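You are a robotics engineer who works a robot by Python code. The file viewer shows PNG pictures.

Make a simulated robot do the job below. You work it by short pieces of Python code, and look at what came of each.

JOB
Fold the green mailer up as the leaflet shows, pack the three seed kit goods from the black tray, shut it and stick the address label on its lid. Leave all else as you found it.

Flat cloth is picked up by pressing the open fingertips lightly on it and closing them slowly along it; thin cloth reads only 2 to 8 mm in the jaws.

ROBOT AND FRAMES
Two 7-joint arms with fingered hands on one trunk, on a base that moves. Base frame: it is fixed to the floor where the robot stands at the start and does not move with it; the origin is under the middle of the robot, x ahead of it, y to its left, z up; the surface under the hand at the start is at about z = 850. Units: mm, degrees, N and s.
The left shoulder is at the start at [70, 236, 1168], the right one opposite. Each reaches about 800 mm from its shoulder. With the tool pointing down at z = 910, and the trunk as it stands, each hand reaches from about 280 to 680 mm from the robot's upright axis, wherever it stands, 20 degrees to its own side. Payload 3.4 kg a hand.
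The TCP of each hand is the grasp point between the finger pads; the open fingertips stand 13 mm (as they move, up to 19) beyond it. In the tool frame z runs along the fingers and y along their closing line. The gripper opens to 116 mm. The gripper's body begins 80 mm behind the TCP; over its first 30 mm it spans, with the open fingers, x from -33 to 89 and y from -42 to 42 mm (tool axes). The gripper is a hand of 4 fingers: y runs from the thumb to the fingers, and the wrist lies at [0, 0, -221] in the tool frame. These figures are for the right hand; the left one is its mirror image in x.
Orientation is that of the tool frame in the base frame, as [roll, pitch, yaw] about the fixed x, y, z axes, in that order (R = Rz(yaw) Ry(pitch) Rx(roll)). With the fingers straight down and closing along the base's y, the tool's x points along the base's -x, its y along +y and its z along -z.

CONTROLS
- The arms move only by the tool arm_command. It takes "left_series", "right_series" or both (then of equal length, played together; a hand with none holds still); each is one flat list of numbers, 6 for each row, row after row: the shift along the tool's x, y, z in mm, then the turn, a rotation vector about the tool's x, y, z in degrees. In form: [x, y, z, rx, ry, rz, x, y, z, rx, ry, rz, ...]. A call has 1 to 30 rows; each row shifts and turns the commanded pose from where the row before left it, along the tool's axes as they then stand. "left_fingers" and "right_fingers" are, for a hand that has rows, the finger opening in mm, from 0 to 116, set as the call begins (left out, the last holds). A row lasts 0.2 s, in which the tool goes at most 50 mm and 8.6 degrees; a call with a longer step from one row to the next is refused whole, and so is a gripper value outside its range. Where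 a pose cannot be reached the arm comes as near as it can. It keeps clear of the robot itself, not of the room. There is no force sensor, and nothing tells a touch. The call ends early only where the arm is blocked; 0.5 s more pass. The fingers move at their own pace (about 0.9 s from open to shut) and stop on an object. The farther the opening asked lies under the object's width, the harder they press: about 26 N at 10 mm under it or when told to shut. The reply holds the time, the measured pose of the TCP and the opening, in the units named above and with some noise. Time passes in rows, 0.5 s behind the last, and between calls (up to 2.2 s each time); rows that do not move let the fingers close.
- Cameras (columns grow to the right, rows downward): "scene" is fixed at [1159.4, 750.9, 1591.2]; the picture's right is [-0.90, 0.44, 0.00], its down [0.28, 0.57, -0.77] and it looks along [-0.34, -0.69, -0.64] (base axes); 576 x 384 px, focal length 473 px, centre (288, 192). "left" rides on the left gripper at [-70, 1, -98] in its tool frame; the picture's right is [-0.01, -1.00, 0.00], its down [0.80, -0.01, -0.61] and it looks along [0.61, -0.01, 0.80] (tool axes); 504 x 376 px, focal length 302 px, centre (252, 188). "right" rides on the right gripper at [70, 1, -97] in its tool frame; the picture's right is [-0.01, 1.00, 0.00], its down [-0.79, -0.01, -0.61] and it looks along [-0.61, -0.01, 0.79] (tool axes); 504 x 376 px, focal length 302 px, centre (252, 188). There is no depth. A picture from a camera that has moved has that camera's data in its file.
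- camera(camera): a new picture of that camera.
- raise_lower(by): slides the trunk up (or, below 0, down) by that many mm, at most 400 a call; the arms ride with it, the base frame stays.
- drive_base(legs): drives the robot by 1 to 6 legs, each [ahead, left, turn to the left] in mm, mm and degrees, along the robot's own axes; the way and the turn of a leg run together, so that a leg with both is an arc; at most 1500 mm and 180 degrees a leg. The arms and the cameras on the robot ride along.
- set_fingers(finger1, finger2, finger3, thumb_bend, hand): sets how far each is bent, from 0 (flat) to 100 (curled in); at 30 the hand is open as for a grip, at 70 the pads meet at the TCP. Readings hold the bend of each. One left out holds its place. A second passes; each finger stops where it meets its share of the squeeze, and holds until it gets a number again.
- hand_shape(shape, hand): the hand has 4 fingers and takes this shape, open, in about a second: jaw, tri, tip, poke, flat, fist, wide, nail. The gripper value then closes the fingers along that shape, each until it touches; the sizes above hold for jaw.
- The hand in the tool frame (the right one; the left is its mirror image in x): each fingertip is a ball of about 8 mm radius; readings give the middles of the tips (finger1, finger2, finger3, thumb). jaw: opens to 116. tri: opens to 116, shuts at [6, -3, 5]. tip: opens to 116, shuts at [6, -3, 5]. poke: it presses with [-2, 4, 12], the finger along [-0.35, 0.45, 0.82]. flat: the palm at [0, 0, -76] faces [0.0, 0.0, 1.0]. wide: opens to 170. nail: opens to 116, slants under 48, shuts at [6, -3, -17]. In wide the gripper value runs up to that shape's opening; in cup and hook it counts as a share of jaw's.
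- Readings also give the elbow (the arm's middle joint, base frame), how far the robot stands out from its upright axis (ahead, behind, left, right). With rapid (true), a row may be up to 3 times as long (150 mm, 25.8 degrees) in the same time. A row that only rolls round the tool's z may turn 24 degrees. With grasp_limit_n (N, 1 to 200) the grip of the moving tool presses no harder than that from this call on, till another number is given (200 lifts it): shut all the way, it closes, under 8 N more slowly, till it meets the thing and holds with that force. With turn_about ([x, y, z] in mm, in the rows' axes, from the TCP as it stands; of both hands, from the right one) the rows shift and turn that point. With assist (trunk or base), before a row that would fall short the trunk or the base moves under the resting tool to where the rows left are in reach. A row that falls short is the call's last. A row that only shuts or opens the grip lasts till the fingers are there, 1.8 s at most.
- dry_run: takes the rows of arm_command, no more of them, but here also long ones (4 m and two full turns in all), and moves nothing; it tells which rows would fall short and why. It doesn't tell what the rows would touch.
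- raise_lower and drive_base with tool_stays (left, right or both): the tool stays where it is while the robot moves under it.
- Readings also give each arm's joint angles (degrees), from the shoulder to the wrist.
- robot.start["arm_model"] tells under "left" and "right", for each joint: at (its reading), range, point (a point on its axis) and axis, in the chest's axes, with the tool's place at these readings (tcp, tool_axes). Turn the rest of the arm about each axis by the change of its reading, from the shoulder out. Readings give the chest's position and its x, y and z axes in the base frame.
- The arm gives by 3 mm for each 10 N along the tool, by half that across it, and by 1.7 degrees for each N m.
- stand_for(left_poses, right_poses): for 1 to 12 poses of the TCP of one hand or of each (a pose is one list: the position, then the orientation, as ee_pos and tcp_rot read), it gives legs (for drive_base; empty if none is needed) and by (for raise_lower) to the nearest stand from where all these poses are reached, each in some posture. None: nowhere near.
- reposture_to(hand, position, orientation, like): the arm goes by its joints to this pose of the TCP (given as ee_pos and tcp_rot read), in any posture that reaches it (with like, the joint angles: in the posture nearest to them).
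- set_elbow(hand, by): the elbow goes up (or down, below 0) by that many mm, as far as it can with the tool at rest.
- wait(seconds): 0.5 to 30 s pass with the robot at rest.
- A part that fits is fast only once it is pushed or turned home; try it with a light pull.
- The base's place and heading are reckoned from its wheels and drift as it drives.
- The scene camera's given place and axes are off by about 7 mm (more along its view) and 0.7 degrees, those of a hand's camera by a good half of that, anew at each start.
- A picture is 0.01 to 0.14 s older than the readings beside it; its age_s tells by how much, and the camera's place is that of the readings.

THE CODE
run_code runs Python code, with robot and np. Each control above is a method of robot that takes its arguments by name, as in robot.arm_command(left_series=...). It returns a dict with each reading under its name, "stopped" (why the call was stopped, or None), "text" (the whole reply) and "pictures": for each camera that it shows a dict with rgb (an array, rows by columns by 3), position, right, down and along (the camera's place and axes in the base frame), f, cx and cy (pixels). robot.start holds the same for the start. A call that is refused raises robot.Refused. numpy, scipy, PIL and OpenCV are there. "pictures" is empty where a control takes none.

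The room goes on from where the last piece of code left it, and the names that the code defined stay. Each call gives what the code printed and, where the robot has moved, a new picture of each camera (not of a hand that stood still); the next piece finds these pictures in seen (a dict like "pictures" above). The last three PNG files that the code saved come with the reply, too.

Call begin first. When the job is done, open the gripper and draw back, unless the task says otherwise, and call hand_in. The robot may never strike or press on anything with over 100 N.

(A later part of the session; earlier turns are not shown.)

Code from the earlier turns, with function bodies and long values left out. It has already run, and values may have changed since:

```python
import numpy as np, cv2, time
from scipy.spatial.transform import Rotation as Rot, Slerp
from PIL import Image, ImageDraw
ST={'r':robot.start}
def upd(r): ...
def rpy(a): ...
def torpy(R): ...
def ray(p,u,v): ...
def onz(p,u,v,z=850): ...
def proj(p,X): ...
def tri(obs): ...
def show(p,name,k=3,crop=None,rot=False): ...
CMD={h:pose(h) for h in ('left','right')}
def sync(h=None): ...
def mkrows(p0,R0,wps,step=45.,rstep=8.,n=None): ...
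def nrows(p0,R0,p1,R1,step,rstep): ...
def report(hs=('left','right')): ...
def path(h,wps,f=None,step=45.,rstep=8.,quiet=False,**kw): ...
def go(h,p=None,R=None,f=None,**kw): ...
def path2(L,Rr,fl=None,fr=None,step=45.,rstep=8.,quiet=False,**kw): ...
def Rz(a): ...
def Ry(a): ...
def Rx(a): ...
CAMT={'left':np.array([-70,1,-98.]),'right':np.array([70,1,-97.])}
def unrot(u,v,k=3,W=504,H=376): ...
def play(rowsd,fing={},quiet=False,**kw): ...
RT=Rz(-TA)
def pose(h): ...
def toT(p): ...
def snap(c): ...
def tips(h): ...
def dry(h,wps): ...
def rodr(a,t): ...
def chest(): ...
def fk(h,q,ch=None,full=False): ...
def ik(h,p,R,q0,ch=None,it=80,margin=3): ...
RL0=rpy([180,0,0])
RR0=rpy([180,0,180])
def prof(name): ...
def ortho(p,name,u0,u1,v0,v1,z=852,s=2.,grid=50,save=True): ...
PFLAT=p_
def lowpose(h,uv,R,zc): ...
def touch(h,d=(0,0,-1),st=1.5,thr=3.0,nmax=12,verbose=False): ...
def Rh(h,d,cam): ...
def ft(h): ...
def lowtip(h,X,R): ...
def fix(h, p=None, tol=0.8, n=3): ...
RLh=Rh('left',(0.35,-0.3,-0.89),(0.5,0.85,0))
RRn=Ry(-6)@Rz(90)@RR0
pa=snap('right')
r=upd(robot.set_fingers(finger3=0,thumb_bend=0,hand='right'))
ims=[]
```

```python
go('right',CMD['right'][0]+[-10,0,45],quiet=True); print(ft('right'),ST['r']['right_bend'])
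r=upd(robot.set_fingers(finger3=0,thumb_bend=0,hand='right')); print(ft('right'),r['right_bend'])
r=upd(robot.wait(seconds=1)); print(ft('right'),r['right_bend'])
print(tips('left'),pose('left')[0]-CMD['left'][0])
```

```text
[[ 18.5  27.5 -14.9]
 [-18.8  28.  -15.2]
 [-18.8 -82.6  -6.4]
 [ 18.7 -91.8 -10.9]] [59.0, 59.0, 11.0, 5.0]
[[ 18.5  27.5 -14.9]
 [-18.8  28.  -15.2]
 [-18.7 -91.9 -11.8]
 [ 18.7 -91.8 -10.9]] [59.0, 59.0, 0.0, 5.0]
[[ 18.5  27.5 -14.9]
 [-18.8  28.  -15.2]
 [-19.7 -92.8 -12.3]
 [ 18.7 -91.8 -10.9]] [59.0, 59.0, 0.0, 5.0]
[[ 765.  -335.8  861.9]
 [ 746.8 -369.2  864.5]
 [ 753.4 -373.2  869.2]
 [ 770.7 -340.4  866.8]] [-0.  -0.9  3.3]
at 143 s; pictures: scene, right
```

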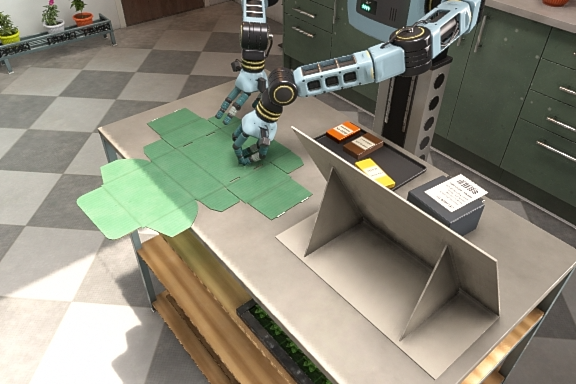

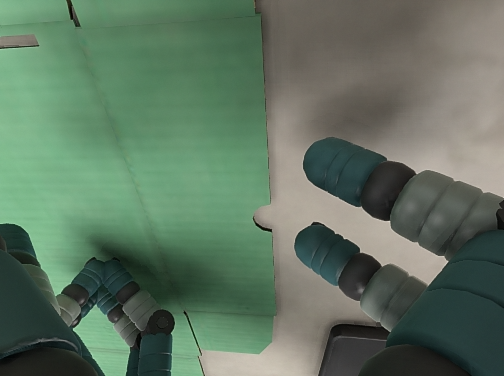

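```python
pa=snap('right'); ortho(pa,'b',560,800,-600,-240,s=3)
A=onz(pa,262,16,852);B=onz(pa,273,315,852);print(A,B); ang=np.degrees(np.arctan2(-(B-A)[0],(B-A)[1]));print(ang)
nrm=Rz(ang)@np.array([1,0,0.]); tng=Rz(ang)@np.array([0,1,0.])
RRn=Rz(ang)@Ry(-6)@Rz(90)@RR0
def nailpose(h,X,R,idx=(0,1)):
    return np.array(X,float)-R@ft(h)[list(idx)].mean(0)
E=A+tng*50
go('right',nailpose('right',np.r_[(E-nrm*16)[:2],868],RRn),RRn,step=15); print(tips('right'))
go('right',CMD['right'][0]+[0,0,-(tips('right')[:2,2].mean()-856)],step=4); print(tips('right'))
ims=[]
for i in range(3):
    go('right',CMD['right'][0]+nrm*7,step=3); print(tips('right')[:2],(tips('right')[:2]-E)@nrm)
    ims.append(cv2.resize(snap('right')['rgb'][100:320,200:400],None,fx=2.5,fy=2.5,interpolation=cv2.INTER_CUBIC))
Image.fromarray(np.hstack(ims)).save('a.png')
```

```text
[ 649.8 -520.2  852. ] [ 638.  -299.4  852. ]
3.046365012815534
 right: p=[ 657.9 -471.5  858. ] err=[-2.3 -1.8  2.1] rerr=[ 0.  -0.2 -0. ] w=104.4 q=[  80.4   10.9  -91.1   61.4 -101.9   78.7   49. ]
[[ 630.  -491.5  869.8]
 [ 627.5 -454.3  870.1]
 [ 747.7 -447.1  880.3]
 [ 748.9 -485.4  878.8]]
 right: p=[ 658.5 -469.8  846.4] err=[-1.8 -0.1  4.4] rerr=[ 0.  -0.2 -0. ] w=103.3 q=[  79.2   10.3  -91.5   60.3 -102.3   77.6   48.7]
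[[ 632.8 -490.5  859.8]
 [ 630.1 -451.9  860. ]
 [ 748.3 -445.3  868.7]
 [ 749.5 -483.7  867.2]]
 right: p=[ 664.4 -469.2  846.3] err=[-2.9  0.1  4.3] rerr=[-0.1  0.1  0.2] w=103.2 q=[  79.2    8.2  -91.2   56.  -101.7   77.6   46.3]
[[ 638.8 -489.9  859.9]
 [ 636.  -451.4  860. ]] [ -9.4 -10.1]
 right: p=[ 671.7 -469.   846.8] err=[-2.5 -0.1  4.8] rerr=[-0.  -0.   0.2] w=103.4 q=[  79.2    6.9  -91.    53.  -101.4   77.3   44.4]
[[ 644.  -489.5  859.8]
 [ 643.3 -451.3  860.5]] [-4.1 -2.8]
 right: p=[ 677.  -469.   846.2] err=[-4.3 -0.4  4.2] rerr=[0.1 0.  0.2] w=103.5 q=[  79.2    5.2  -90.7   49.2 -101.    77.1   42.2]
[[ 649.6 -489.6  858.6]
 [ 648.6 -451.3  859.9]] [1.5 2.4]
at 149 s; pictures: scene, right, b.png, a.png
```

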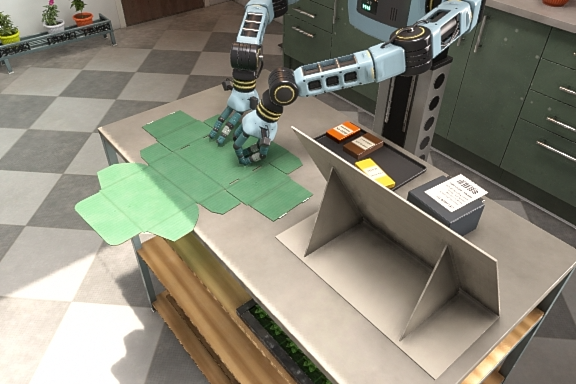

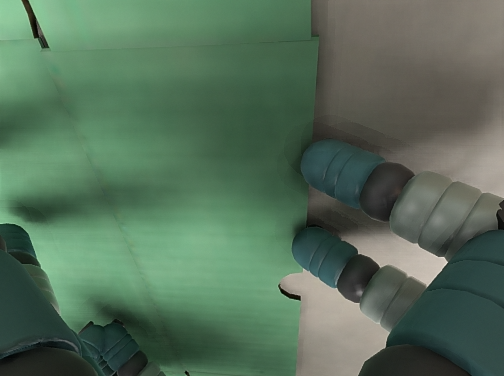

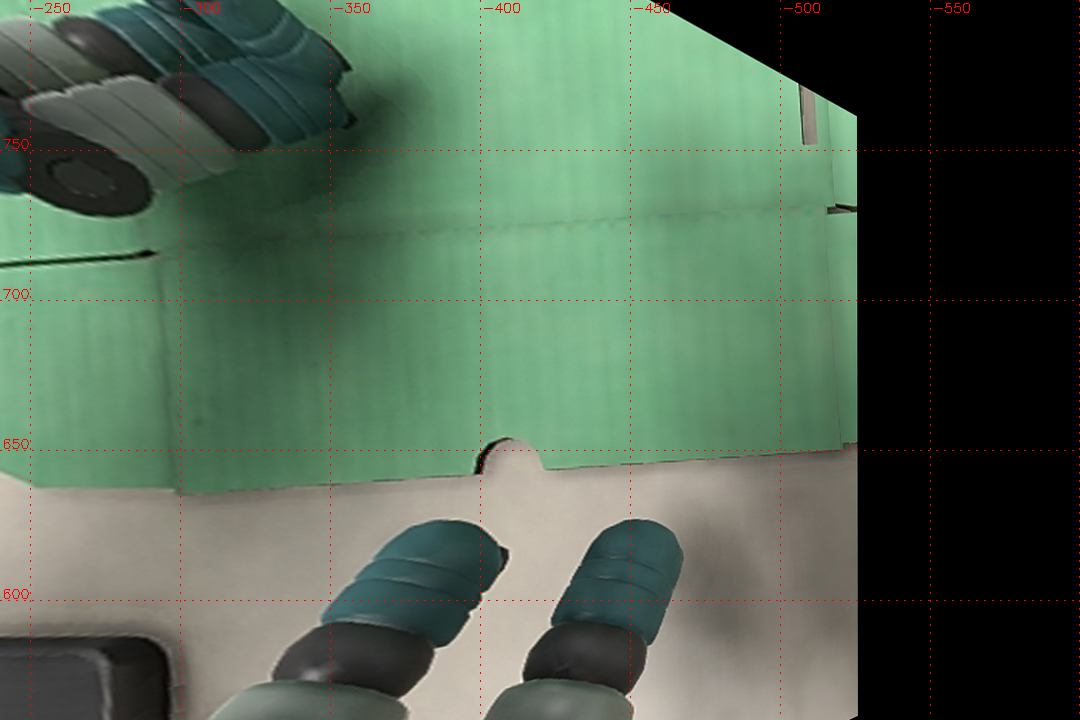

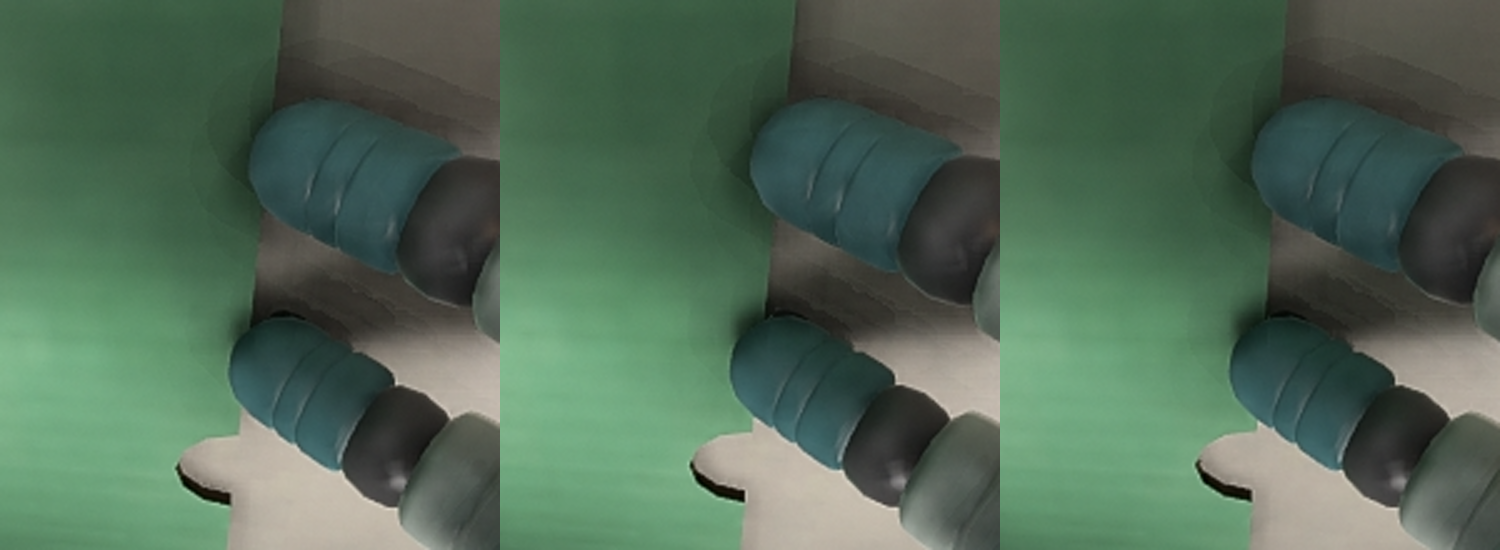

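```python
go('right',CMD['right'][0]+[-10,0,30],quiet=True)
go('right',[560,-620,980],Rz(60)@RR0,quiet=True)
for i in range(2):
    go('left',CMD['left'][0]+[0,0,-1.5],quiet=True); print(pose('left')[0]-CMD['left'][0],tips('left')[:,2])
pa=snap('left')
go('left',CMD['left'][0]+[0,-30,0],step=4); print(tips('left')[:,2])
pb=snap('left')
Image.fromarray(np.hstack([pa['rgb'],pb['rgb']])).save('a.png')
```

```text
[-0.4 -0.2  5.4] [862.5 865.1 869.8 867.4]
[-0.5 -0.2  6.4] [862.  864.5 869.3 867. ]
 left: p=[ 759.6 -381.4  868.4] err=[0.6 1.8 4.8] rerr=[ 0.4 -0.3  0.3] w=0.1 q=[ 83.4  11.2 -99.8  46.7 -84.9  50.2   3.1]
[861.6 862.9 867.6 865.6]
at 154 s; pictures: scene, right, left, a.png
```

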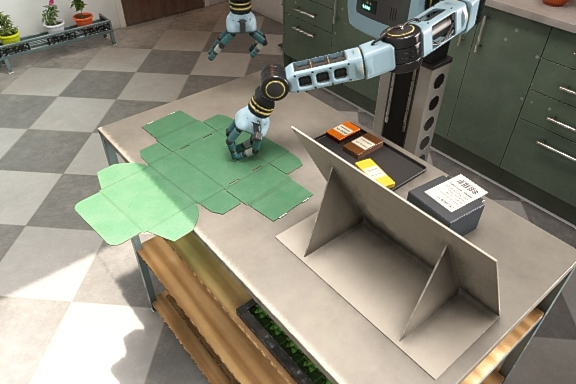

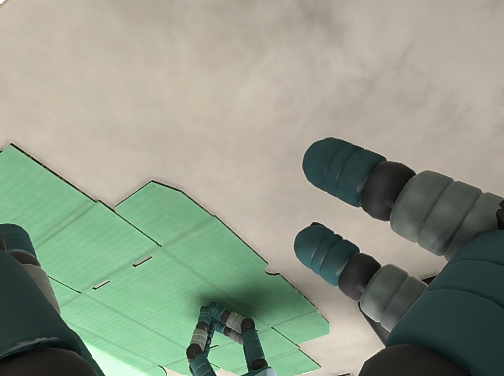

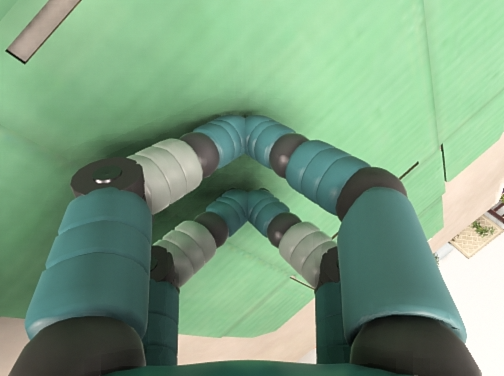

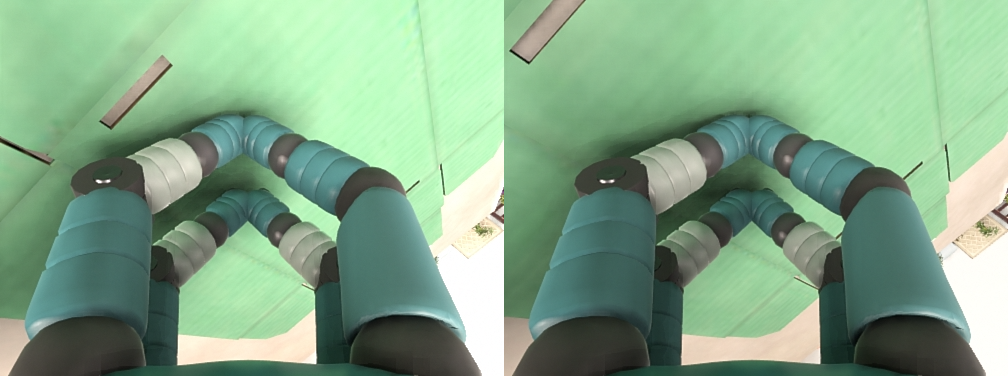

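```python
go('left',CMD['left'][0]+[0,0,70],quiet=True,f=116)
upd(robot.hand_shape(shape='wide',hand='left'));upd(robot.hand_shape(shape='wide',hand='right'))
CAL=[]
def calv(h,p,R):
    dry(h,[(p,R)])
    go(h,p,R,quiet=True); upd(robot.wait(seconds=0.5)); pc=snap(h); CAL.append((h,pc,pose(h)))
go('right',[480,-680,1050],RR0,quiet=True)
calv('left',[640,-300,1010],Rz(-90)@Ry(10)@RL0)
calv('left',[620,-330,1050],Rz(-30)@Ry(5)@RL0)
calv('left',[640,-390,960],Rz(0)@Ry(10)@RL0)
calv('left',[640,-200,960],Rz(-50)@Ry(0)@RL0)
go('left',[480,-200,1080],Rz(-30)@RL0,quiet=True)
calv('right',[630,-470,1020],Rz(0)@Ry(5)@RR0)
calv('right',[630,-480,950],Rz(10)@Ry(10)@RR0)
calv('right',[650,-560,1000],Rz(85)@Ry(10)@RR0)
calv('right',[640,-640,960],Rz(45)@Ry(0)@RR0)
Image.fromarray(np.vstack([np.hstack([c[1]['rgb'] for c in CAL[i:i+4]]) for i in (0,4)])).save('a.png')
```

```text
every row is in reach
every row is in reach
every row is in reach
every row is in reach
every row is in reach
every row is in reach
every row is in reach
every row is in reach
at 180 s; pictures: scene, right, left
```

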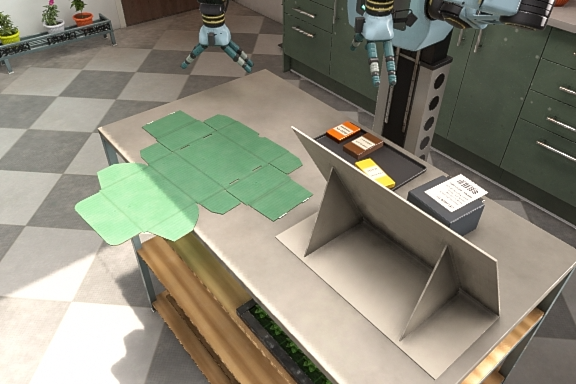

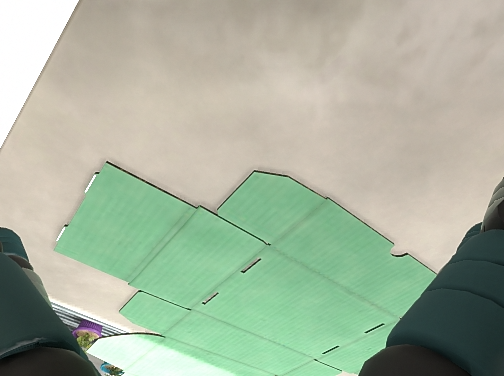

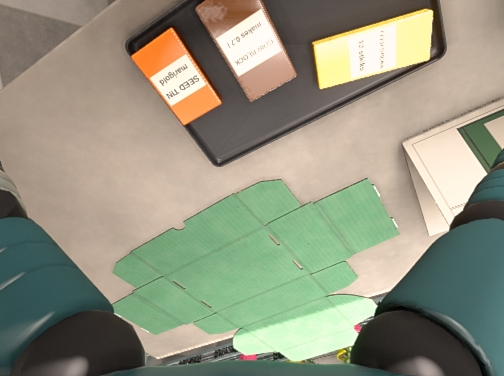

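```python
from scipy.optimize import least_squares
from scipy import ndimage as ndi
def greenpts(rgb):
    f=rgb.astype(float); g=(f[...,1]-(f[...,0]+f[...,2])/2)
    m=(g>18)&(f[...,1]>120)&(f[...,1]-f[...,2]>12)
    lab,n=ndi.label(m); 
    if n==0: return np.zeros((0,2))
    sz=ndi.sum(m,lab,range(1,n+1)); m=np.isin(lab,1+np.where(sz>800)[0])
    lum=f.mean(-1); finger=(f[...,2]>f[...,0]+12)&(f[...,1]-f[...,2]<14)&(lum<170)
    finger=ndi.binary_dilation(ndi.binary_opening(finger,iterations=2),iterations=5)
    cs,_=cv2.findContours(m.astype(np.uint8),cv2.RETR_EXTERNAL,cv2.CHAIN_APPROX_NONE)
    P=np.vstack([c[:,0,:] for c in cs]); P=P[(P[:,0]>5)&(P[:,0]<498)&(P[:,1]>5)&(P[:,1]<330)]
    P=P[~finger[P[:,1],P[:,0]]].astype(float)
    ms=ndi.gaussian_filter(m.astype(float),2); gy,gx=np.gradient(ms)
    N=-np.stack([gx[P[:,1].astype(int),P[:,0].astype(int)],gy[P[:,1].astype(int),P[:,0].astype(int)]],1); N/=np.linalg.norm(N,axis=1)[:,None]+1e-9
    ts=np.arange(-3,3.01,0.25); out=[]
    for p,nn in zip(P,N):
        q=p+ts[:,None]*nn; v=ndi.map_coordinates(g,[q[:,1],q[:,0]],order=1); th=(v[:3].mean()+v[-3:].mean())/2
        k=np.where((v[:-1]>=th)&(v[1:]<th))[0]
        if len(k) and v[:3].mean()-v[-3:].mean()>12:
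            k=k[0]; t=ts[k]+0.25*(v[k]-th)/(v[k]-v[k+1]); out.append(p+t*nn+0.5)
    return np.array(out)
GP=[greenpts(c[1]['rgb'])[::2] for c in CAL]
CORR={'left':np.zeros(6),'right':np.zeros(6)}
def corrcam(p,c):
    # c: shift (right,down,along) mm and turn (deg) in the camera's own axes
    M=np.stack([p['right'],p['down'],p['along']],1); M2=M@Rot.from_rotvec(np.radians(c[3:6])).as_matrix()
    q=dict(p); q['position']=p['position']+M@c[:3]; q['right'],q['down'],q['along']=M2.T; return q
def onzN(p,P,z):
    d=p['along']+np.outer((P[:,0]-p['cx'])/p['f'],p['right'])+np.outer((P[:,1]-p['cy'])/p['f'],p['down'])
    t=(z-p['position'][2])/d[:,2]; return p['position']+d*t[:,None],t
import matplotlib; matplotlib.use('Agg'); import matplotlib.pyplot as plt
plt.figure(figsize=(12,11))
for (h,pc,_),P in zip(CAL,GP):
    X,t=onzN(pc,P,853); plt.plot(-X[:,1],X[:,0],'.',ms=2,color='r' if h=='left' else 'b')
plt.axis('equal'); plt.xlim(100,720); plt.ylim(580,1100); plt.grid(); plt.savefig('a.png',dpi=100,bbox_inches='tight'); plt.close()
Image.fromarray(np.vstack([np.hstack([c[1]['rgb'] for c in CAL[i:i+2]]) for i in (0,2,4,6)])).save('b.png')
```

```text
Traceback (most recent call last):
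  File "code30", line 33, in <module>
    import matplotlib; matplotlib.use('Agg'); import matplotlib.pyplot as plt
    ^^^^^^^^^^^^^^^^^
ModuleNotFoundError: No module named 'matplotlib'
at 180 s; pictures: none, as the robot has not moved
```

```python
def plotpts(sets,u0,u1,v0,v1,s=2.2,name='a',lines=[]):
    im=np.full((int((u1-u0)*s),int((v1-v0)*s),3),255,np.uint8)
    for u in np.arange(np.ceil(u0/50)*50,u1,50): y=int((u1-u)*s); im[min(y,im.shape[0]-1)]=220; cv2.putText(im,str(int(u)),(2,y),0,0.4,(0,0,0))
    for v in np.arange(np.ceil(v0/50)*50,v1,50): x=int((v1-v)*s); im[:,min(x,im.shape[1]-1)]=220; cv2.putText(im,str(int(v)),(x,10),0,0.4,(0,0,0))
    for a,b in lines: cv2.line(im,(int((v1-a[1])*s),int((u1-a[0])*s)),(int((v1-b[1])*s),int((u1-b[0])*s)),(0,200,0),1)
    for X,c in sets:
        for x in X:
            i,j=int((u1-x[0])*s),int((v1-x[1])*s)
            if 0<=i<im.shape[0]-1 and 0<=j<im.shape[1]-1: im[i:i+2,j:j+2]=c
    Image.fromarray(im).save(name+'.png')
plotpts([(onzN(c[1],P,853)[0],(255,0,0) if c[0]=='left' else (0,0,255)) for c,P in zip(CAL,GP)],590,1150,-700,-100)
Image.fromarray(np.vstack([np.hstack([c[1]['rgb'] for c in CAL[i:i+2]]) for i in (0,2,4,6)])).save('b.png')
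```

```text
at 180 s; pictures: a.png, b.png
```

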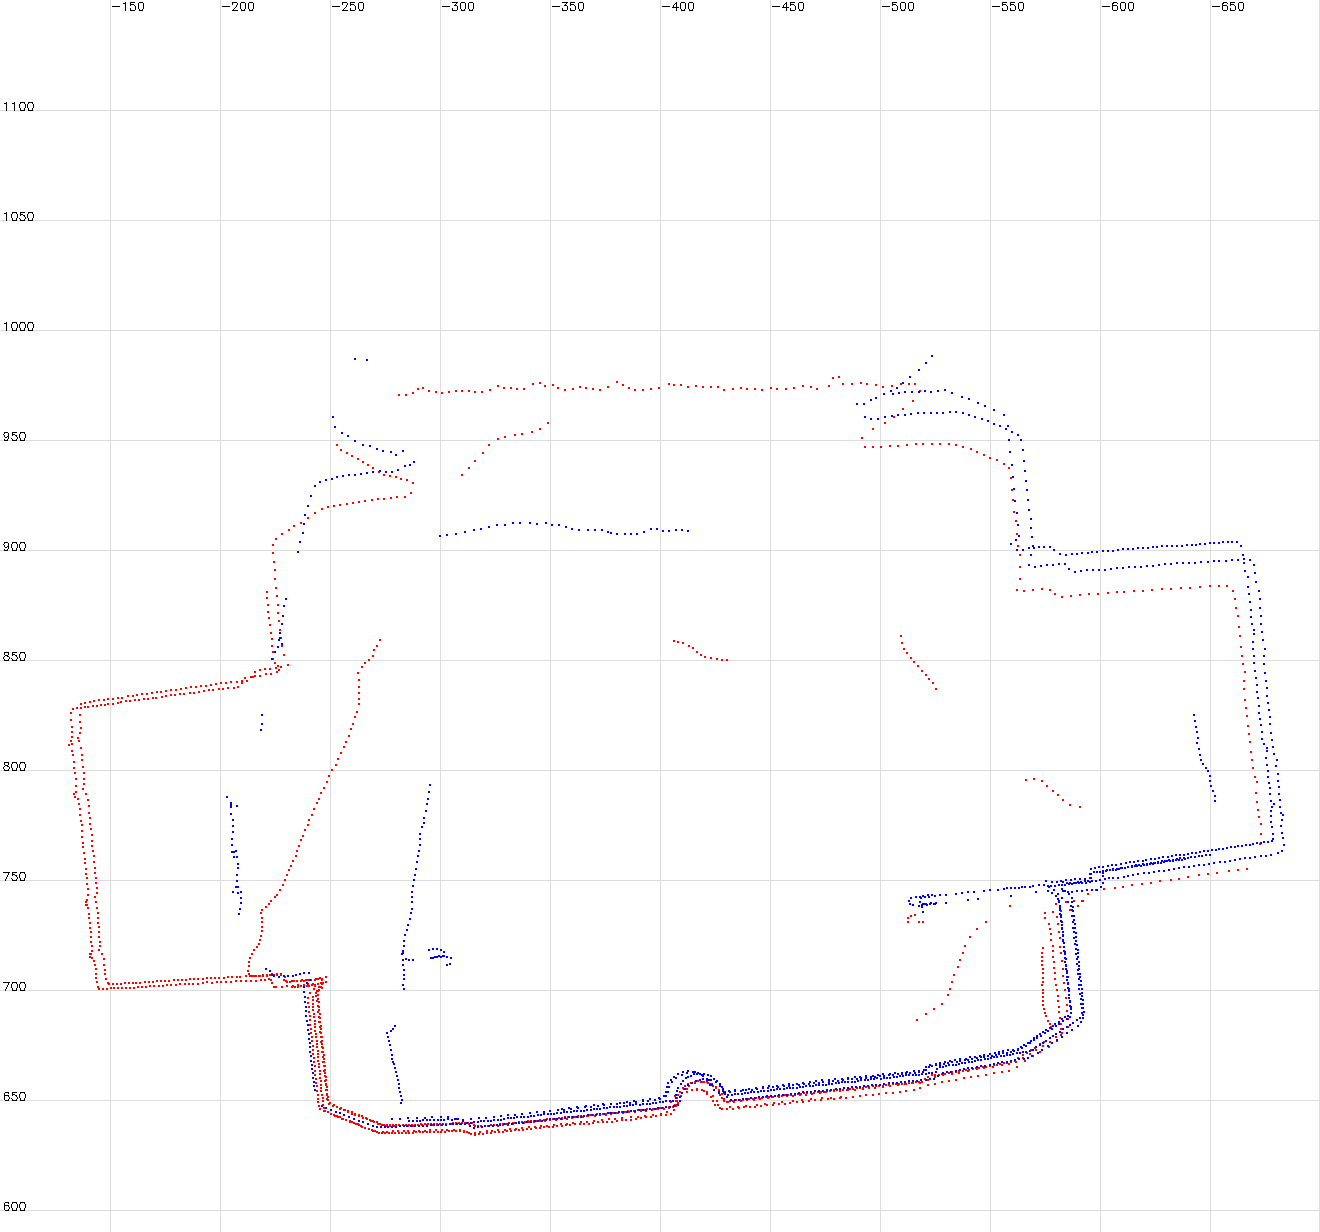

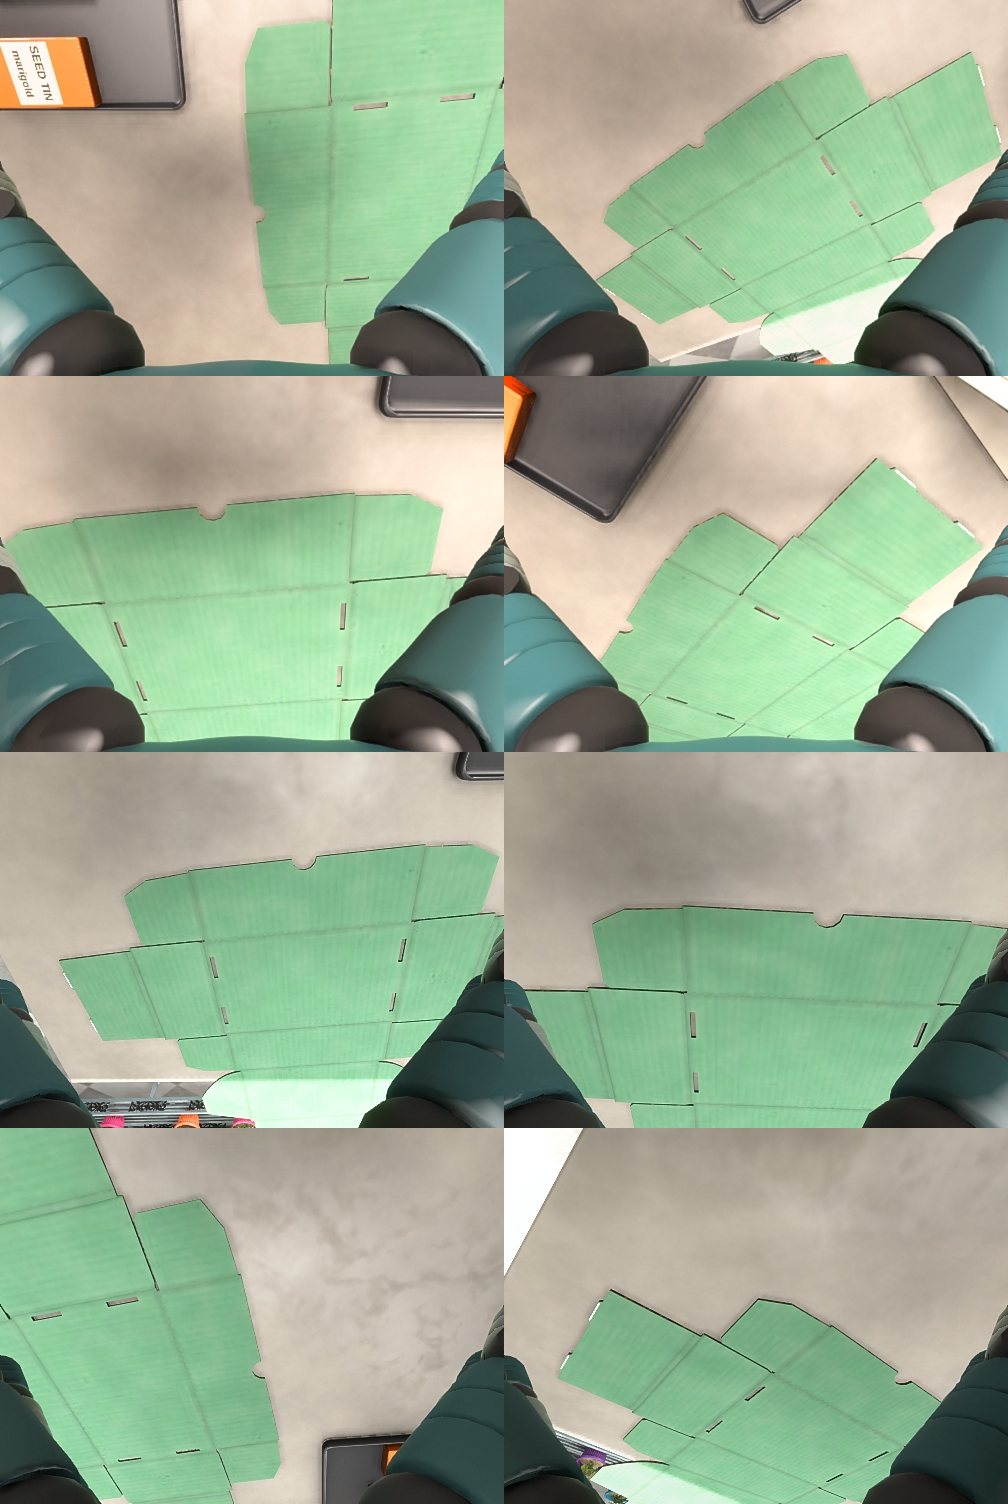

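```python
def segs(g):
    Xf,Wf,Ye,Xi,Yt,xe1,ye1,xe2=g
    S=[]
    for sy in (1,-1):
        S+=[((-Xf,sy*14),(-Xf,sy*(Wf-3)))]
        for sx in (1,-1):
            S+=[((sx*(Xf-1.5),sy*(Wf+3)),(sx*xe1,sy*ye1)),((sx*xe1,sy*ye1),(sx*xe2,sy*Ye)),((sx*xe2,sy*Ye),(sx*80,sy*Ye)),((sx*Xi,sy*195),(sx*Xi,sy*Yt))]
            S+=[((sx*Xi,sy*Yt),(sx*54,sy*Yt))]
        S+=[((-20,sy*Yt),(20,sy*Yt))]
    return np.array(S,float)
def tob(X,b): return (X[:,:2]-b[:2])@Rz(b[2])[:2,:2]
def sdist(Q,S):
    a=S[:,0][None];d=(S[:,1]-S[:,0])[None];w=Q[:,None]-a;L=np.linalg.norm(d,axis=2)
    t=(w*d).sum(2)/L**2; n=(w[...,0]*d[...,1]-w[...,1]*d[...,0])/L
    return t,n
def unpack(x): return x[:3],x[3:11],{'left':x[11:17],'right':x[17:23]},x[23:26]
x=np.r_[797,-402,6,148,104,170,64,265,143,143,129,np.zeros(15)]
def allQ(x):
    b,g,C,off=unpack(x); out=[]
    for (h,pc,_),P in zip(CAL,GP):
        q=corrcam(pc,C[h])
        if h=='right': q['position']=q['position']+off
        X,t=onzN(q,P,853); out.append((tob(X,b),t*np.maximum(1,t/ (q['position'][2]-853))**0.5/302))
    return np.vstack([o[0] for o in out]),np.concatenate([o[1] for o in out])
for thr in (14,10,6,4,3,2.5):
    Q,sc_=allQ(x); t,n=sdist(Q,segs(x[3:11])); n2=np.where((t>0.03)&(t<0.97),np.abs(n),1e9); j=n2.argmin(1); ok=n2.min(1)<thr*np.maximum(1,sc_)
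    def res(x):
        Q,_=allQ(x); t,n=sdist(Q[ok],segs(x[3:11])); r=n[np.arange(ok.sum()),j[ok]]/np.sqrt(sc_[ok]**2+0.3**2)*0.3
        return np.r_[r,x[11:14]/3,x[14:17]/0.4,x[17:20]/3,x[20:23]/0.4,x[23:26]/1.5,(x[4]-104)]
    s_=least_squares(res,x,loss='soft_l1'); x=s_.x; print(thr,ok.sum(),np.round(np.std(res(x)[:ok.sum()])/0.3,2))
np.set_printoptions(precision=2); print(unpack(x)); np.set_printoptions(precision=1)
Q,_=allQ(x); plotpts([(Q,(255,0,0))],-170,200,-290,290,lines=segs(x[3:11]))
```

```text
14 1875 1.78
10 1871 1.25
6 1858 0.86
4 1843 0.72
3 1835 0.67
2.5 1825 0.56
(array([ 795.94, -399.74,    6.49]), array([149.4 , 103.71, 172.  ,  67.5 , 268.56, 144.31, 147.7 , 131.42]), {'left': array([-1.79,  0.51, -6.65,  0.11,  0.76, -0.56]), 'right': array([ 0.31, -3.87,  5.42, -0.29,  0.63, -0.3 ])}, array([-0.25,  0.62, -0.57]))
at 180 s; pictures: a.png
```

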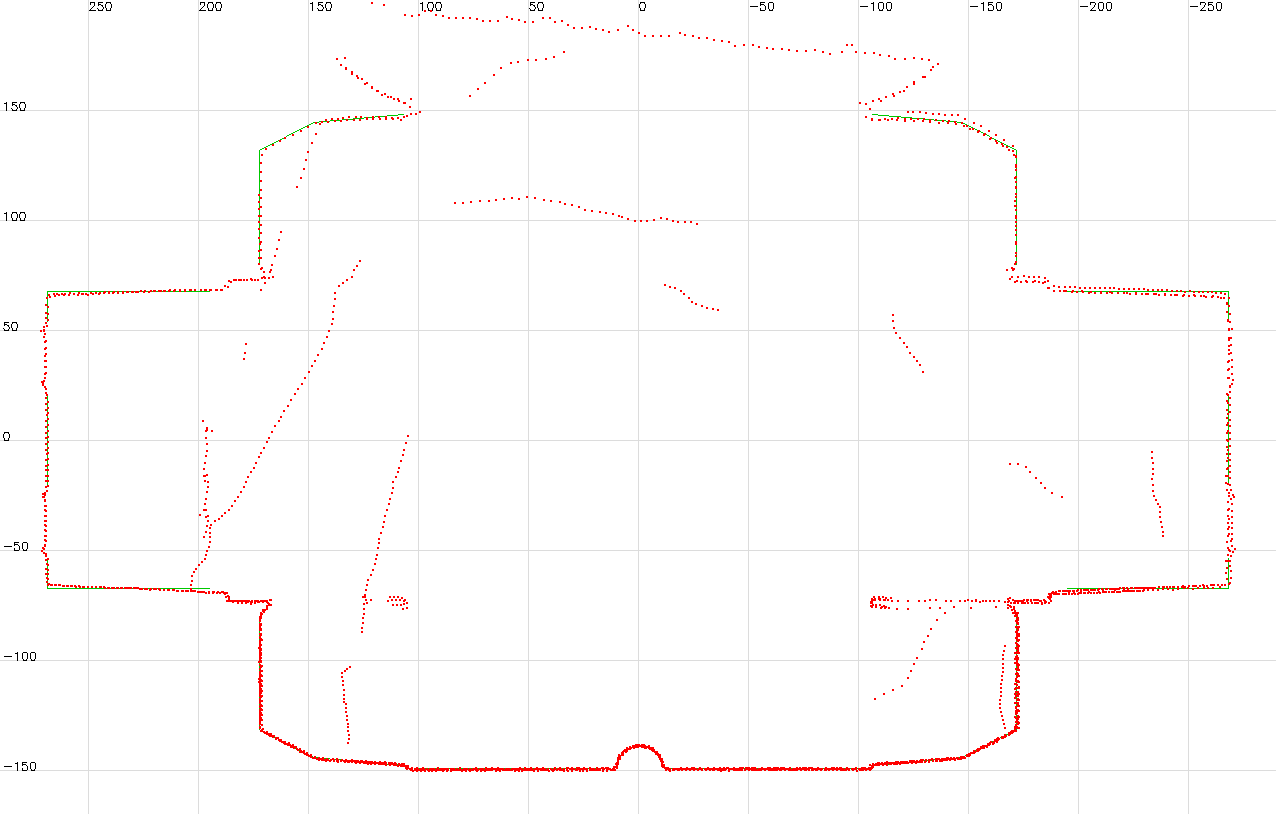

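```python
BX,G,CORR,OFF=unpack(x); BX=BX.copy()
def snap(c):
    p=toT(robot.camera(camera=c)['pictures'][c])
    return corrcam(p,CORR[c]) if c in CORR else p
def orthob(p,b,x0,x1,y0,y1,z=853,s=3.,grid=20):
    xs=np.arange(x1,x0,-1/s); ys=np.arange(y1,y0,-1/s); Y,X=np.meshgrid(ys,xs)
    W=np.stack([X,Y,0*X],-1)@Rz(b[2]).T+[b[0],b[1],z]; uv=proj(p,W).astype(np.float32)-0.5
    im=cv2.remap(p['rgb'],uv[...,0],uv[...,1],cv2.INTER_CUBIC)
    for u in np.arange(np.ceil(x0/grid)*grid,x1,grid):
        y=min(int(round((x1-u)*s)),im.shape[0]-1); im[y,::6]=(255,0,0); cv2.putText(im,str(int(u)),(2,y-2),0,0.4,(255,0,0),1)
    for v in np.arange(np.ceil(y0/grid)*grid,y1,grid):
        xx=min(int(round((y1-v)*s)),im.shape[1]-1); im[::6,xx]=(255,0,0); cv2.putText(im,str(int(v)),(xx+2,12),0,0.4,(255,0,0),1)
    return im
Image.fromarray(orthob(corrcam(CAL[3][1],CORR['left']),BX,-160,120,0,290,s=4)).save('a.png')
Image.fromarray(orthob(corrcam(PFLAT,CORR['left']),[775,-387,0],40,400,-200,200,s=2.5)).save('b.png')
ims=[]
for h in ('left','right'):
    p=corrcam(toT(robot.start['pictures'][h]),CORR[h]); P=RT@np.array(robot.start[h+'_ee_pos']); R=RT@rpy(robot.start[h+'_tcp_rot'])
    im=cv2.resize(p['rgb'],None,fx=2,fy=2,interpolation=cv2.INTER_CUBIC)
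    for t in [(19,66,5),(-19,66,5),(19,-66,5),(-19,-66,5)]:
        X=P+R@np.array(t); uv=proj(p,X); cv2.circle(im,tuple(int(a) for a in uv*2),int(2*8*302/((X-p['position'])@p['along'])),(255,0,0),1)
    ims.append(im[180:520])
Image.fromarray(np.vstack(ims)).save('c.png')
```

```text
at 180 s; pictures: a.png, b.png, c.png
```

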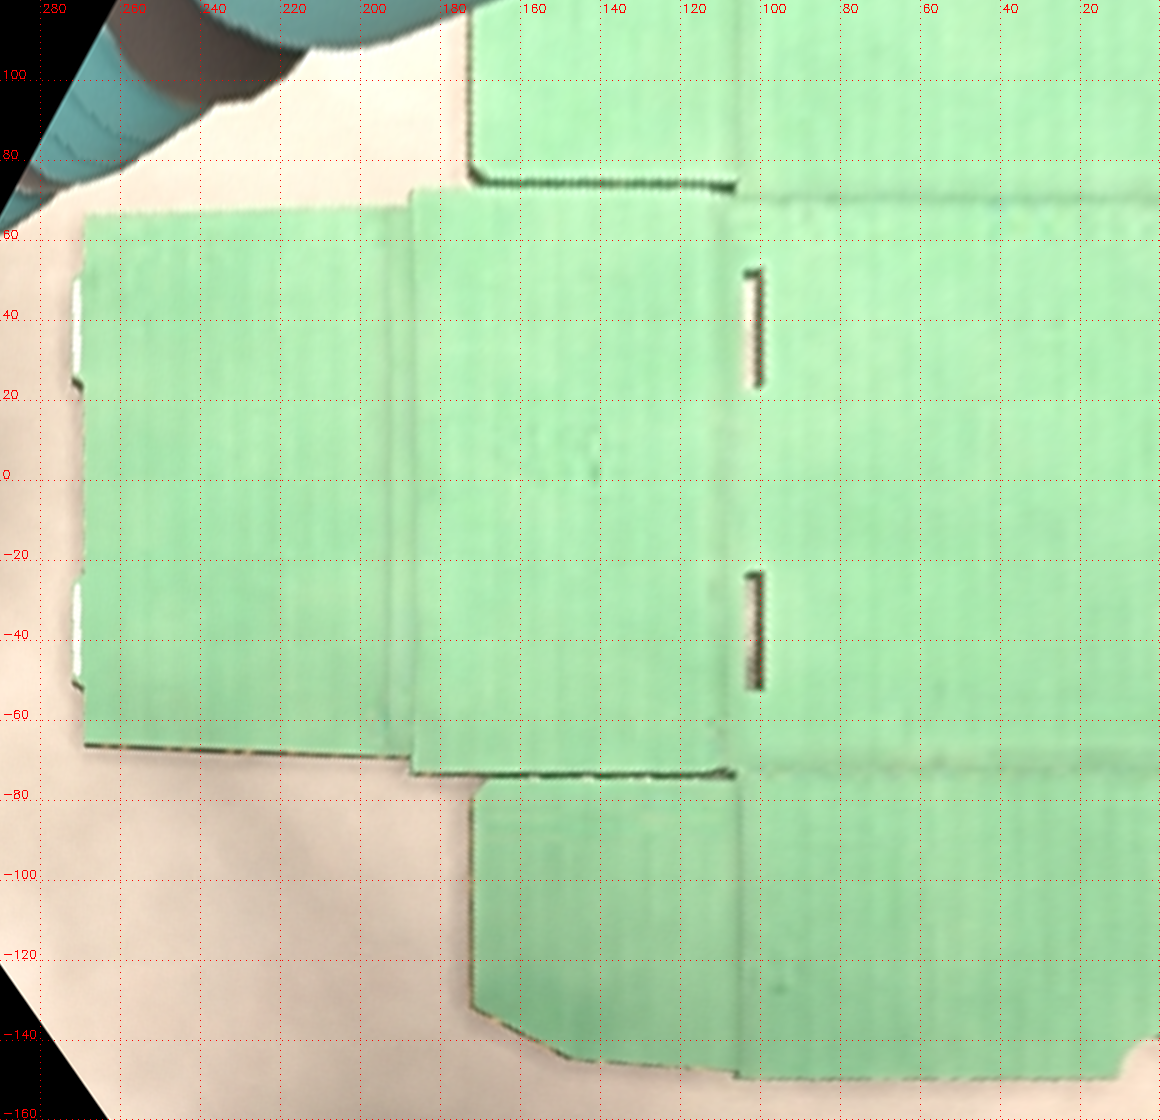

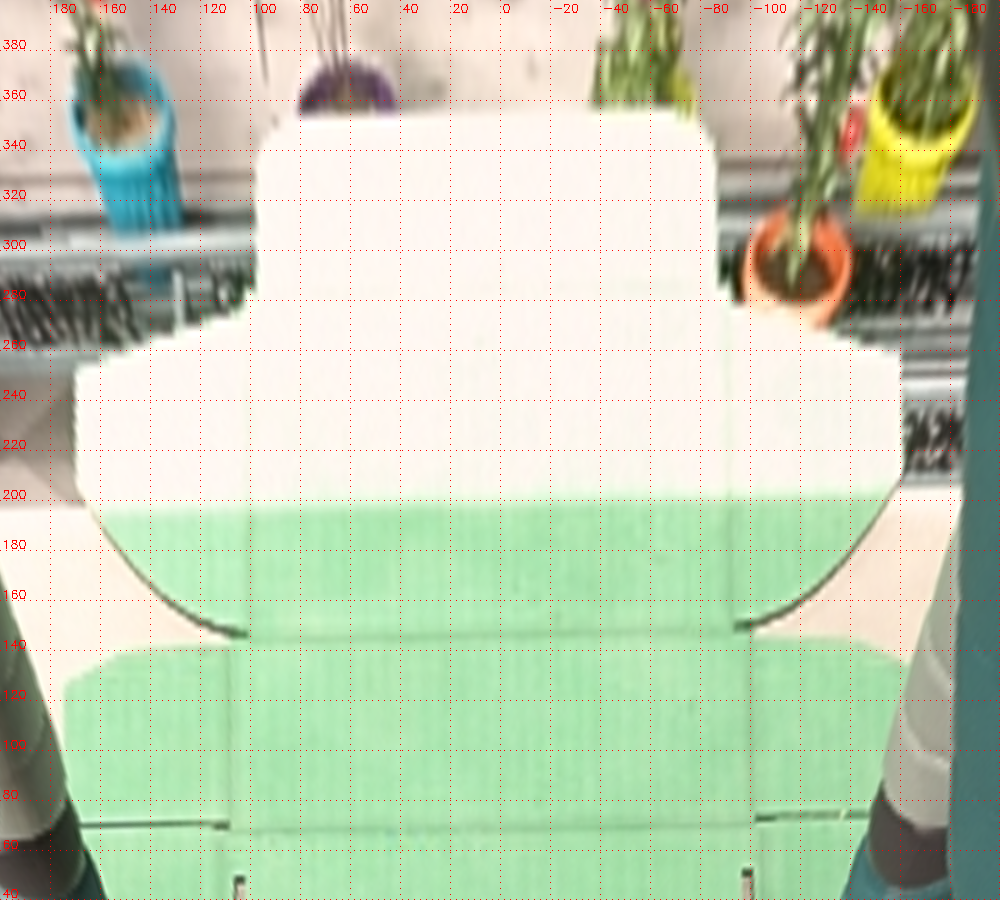

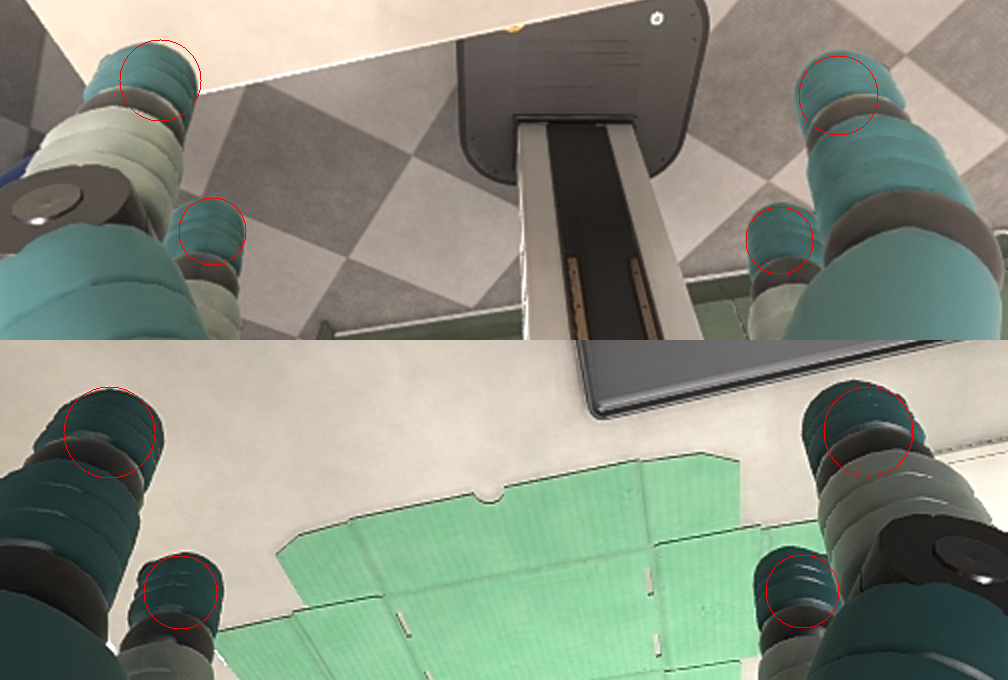

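```python
def tipcontour(h,pic,P,R):
    lum=pic['rgb'][...,0].astype(float); out=[]
    for t in [(19,66,5),(-19,66,5),(19,-66,5),(-19,-66,5)]:
        X=P+R@np.array(t); c=proj(pic,X); sgn=1 if c[0]<252 else -1
        for a in np.radians(np.arange(-10,100,10)):
            d=np.array([sgn*np.cos(a),-np.sin(a)]); ts=np.arange(10,32,0.25); q=c+ts[:,None]*d-0.5
            v=ndi.map_coordinates(lum,[q[:,1],q[:,0]],order=1); gd=np.diff(ndi.gaussian_filter1d(v,3)); k=gd.argmax()
            if gd[k]>4: out.append((np.array(t),c+(ts[k]+0.125)*d))
    return out
TC={}
p=toT(robot.start['pictures']['right']); P=RT@np.array(robot.start['right_ee_pos']); R=RT@rpy(robot.start['right_tcp_rot']); TC['right']=(p,P,R,tipcontour('right',p,P,R))
R=Ry(-5)@RL0; R=Rot.from_rotvec(np.radians([0,0.1,0])).as_matrix()@R; P=np.array([637.1,-376.7,996.8]); TC['left']=(PFLAT,P,R,tipcontour('left',PFLAT,P,R))
print(len(TC['left'][3]),len(TC['right'][3]))
def undist(P,c):
    d=(P-[252,188])/302.5; r2=(d**2).sum(-1,keepdims=True); return [252,188]+302.5*d*(1+c[6]/100)*(1+c[7]/100*r2)
def unpack(x): return x[:3],x[3:11],{'left':x[11:19],'right':x[19:27]},x[27:30],x[30],x[31]
def allQ(x):
    b,g,C,off,rb,dz=unpack(x); out=[]
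    for (h,pc,_),P in zip(CAL,GP):
        q=corrcam(pc,C[h])
        if h=='right': q['position']=q['position']+off
        X,t=onzN(q,undist(P,C[h]),852+dz); out.append((tob(X,b),t*np.maximum(1,t/(q['position'][2]-853))**0.5/302))
    return np.vstack([o[0] for o in out]),np.concatenate([o[1] for o in out])
def tipres(x):
    b,g,C,off,rb,dz=unpack(x); r=[]
    for h,(p,P,R,L) in TC.items():
        q=corrcam(p,C[h])
        for t,uv in L:
            o,d=ray(q,*undist(uv,C[h])); w=P+R@t-o; r.append(np.linalg.norm(w-d*(w@d))-rb)
    return np.array(r)
x=np.r_[BX,G,np.zeros(19),8.5,0]
for thr in (14,8,5,3,2.5):
    Q,sc_=allQ(x); t,n=sdist(Q,segs(x[3:11])); n2=np.where((t>0.03)&(t<0.97),np.abs(n),1e9); j=n2.argmin(1); ok=n2.min(1)<thr*np.maximum(1,sc_)
    def res(x):
        Q,_=allQ(x); t,n=sdist(Q[ok],segs(x[3:11])); r=n[np.arange(ok.sum()),j[ok]]/np.sqrt(sc_[ok]**2+0.3**2)*0.3
        return np.r_[r,tipres(x)*1.0,x[11:14]/3,x[14:17]/0.4,x[17:19]/3,x[19:22]/3,x[22:25]/0.4,x[25:27]/3,x[27:30]/2,(x[4]-104),x[31]/2]
    s_=least_squares(res,x,loss='soft_l1'); x=s_.x; print(thr,ok.sum(),np.round(np.std(res(x)[:ok.sum()])/0.3,2),np.round(np.std(tipres(x)),2))
np.set_printoptions(precision=2); print(unpack(x)); np.set_printoptions(precision=1)
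```

```text
41 32
14 1902 1.78 0.71
8 1857 1.04 0.71
5 1846 0.8 0.72
3 1833 0.71 0.71
2.5 1825 0.66 0.71
(array([ 795.31, -400.17,    6.1 ]), array([148.63, 103.73, 171.73,  67.21, 268.95, 143.7 , 147.58, 130.98]), {'left': array([ 1.5 ,  1.11, -3.41,  0.29,  0.22, -0.32,  0.52,  1.88]), 'right': array([ 2.34, -2.77,  0.95, -0.4 ,  0.21,  0.08, -1.65,  1.71])}, array([-0.96,  0.77, -3.77]), np.float64(7.795315001418638), np.float64(0.8157204513389865))
at 180 s; pictures: none, as the robot has not moved
```

```python
BX,G,CORR,OFF,_,_=unpack(x); BX=BX.copy()
UND={}
for h in CORR:
    U,V=np.meshgrid(np.arange(504)+.5,np.arange(376)+.5); T_=np.stack([U,V],-1); S_=T_.copy()
    for _ in range(5): S_=S_+(T_-undist(S_,CORR[h]))
    UND[h]=(S_-0.5).astype(np.float32)
def fixpic(c,p):
    p=toT(p)
    if c not in CORR: return p
    p=corrcam(p,CORR[c]); p['rgb']=cv2.remap(p['rgb'],UND[c][...,0],UND[c][...,1],cv2.INTER_CUBIC,borderMode=cv2.BORDER_REPLICATE)
    if c=='right': p['position']=p['position']+OFF
    return p
def snap(c): return fixpic(c,robot.camera(camera=c)['pictures'][c])
upd(robot.hand_shape(shape='nail',hand='right'))
go('right',[520,-560,1000],Rz(90)@RR0,f=30,quiet=True)
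Rl=Rz(-90)@Ry(-5)@RL0
cam=np.array([520,-560+19+95,1000+45.]); 
pl_=cam-Rl@CAMT['left']; print(pl_)
Rl=Rz(-90)@Ry(-65)@RL0   # fingers point forward, picture's top edge looks down-forward
cam=np.array([520,-560+19+140,1040.]); pl_=cam-Rl@CAMT['left']; print(pl_,Rl)
Rl=Rz(90)@Ry(-20)@RL0
print(Rl@np.array([.61,0,.8]))
Rl=Rz(-90)@Ry(-45)@RL0
cam=np.array([520,-560+19+200,1045.]); pl_=cam-Rl@CAMT['left']; print(pl_)
dry('left',[(pl_,Rl)])
```

```text
[ 521.  -524.3  953.5]
[ 521.  -519.4 1062. ] [[ 0.  -1.   0. ]
 [-0.4 -0.  -0.9]
 [ 0.9  0.  -0.4]]
[ 0.   0.8 -0.5]
[ 521.  -459.8 1025.2]
every row is in reach
at 183 s; pictures: scene, right
```

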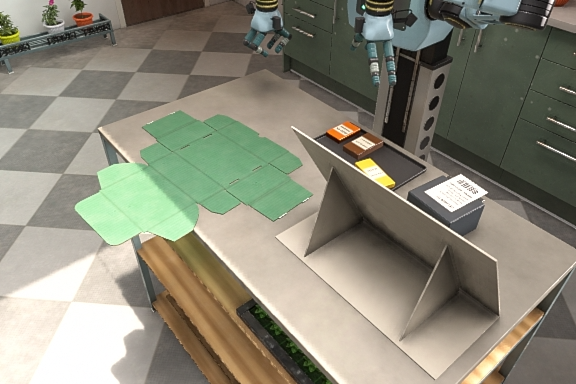

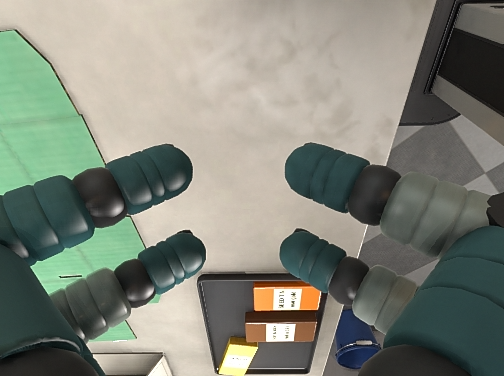

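```python
Rl=Rz(-90)@Ry(-50)@RL0
cam=np.array([520,-560+19+165,1012.]); pl_=cam-Rl@CAMT['left']
path('left',[(pl_+[0,100,30],Rl),(pl_,Rl)])
ims=[]
for w in (44,20):
    go('right',f=w,quiet=True); upd(robot.wait(seconds=0.5))
    fr=[snap('left') for i in range(3)]; p=fr[0]; rgb=np.mean([f['rgb'] for f in fr],0).astype(np.uint8)
    P,R=pose('right'); t=ft('right'); print(t)
    s=12; ys=np.arange(-55,55,1/s); zs=np.arange(-35,5,1/s); Y,Z=np.meshgrid(ys,zs); X=P+np.stack([0*Y-19,Y,Z],-1)@R.T
    uv=proj(p,X).astype(np.float32)-.5; im=cv2.remap(rgb,uv[...,0],uv[...,1],cv2.INTER_CUBIC); im=(255*(im/255.)**0.6).astype(np.uint8)
    for k in (1,2): cv2.circle(im,(int((t[k,1]+55)*s),int((t[k,2]+35)*s)),8*s,(255,0,0),1)
    ims.append(im)
Image.fromarray(np.vstack(ims)).save('a.png')
```

```text
left: p=[ 523.9 -497.4 1001.6] err=[ 2.9 -1.3 -1. ] rerr=[ 0.1 -0.  -0.2] w=169.6 q=[ 94.2  36.1 -98.  105.9 -62.8  38.6  55.7]
[[ 19.5  26.2 -14.8]
 [-19.7  26.6 -14.8]
 [-18.8 -27.6 -14.6]
 [ 19.5 -26.9 -13.7]]
[[ 19.   18.3 -18.3]
 [-18.9  18.1 -18.4]
 [-19.6 -17.3 -18.6]
 [ 18.9 -17.9 -17. ]]
at 189 s; pictures: scene, right, left, a.png
```

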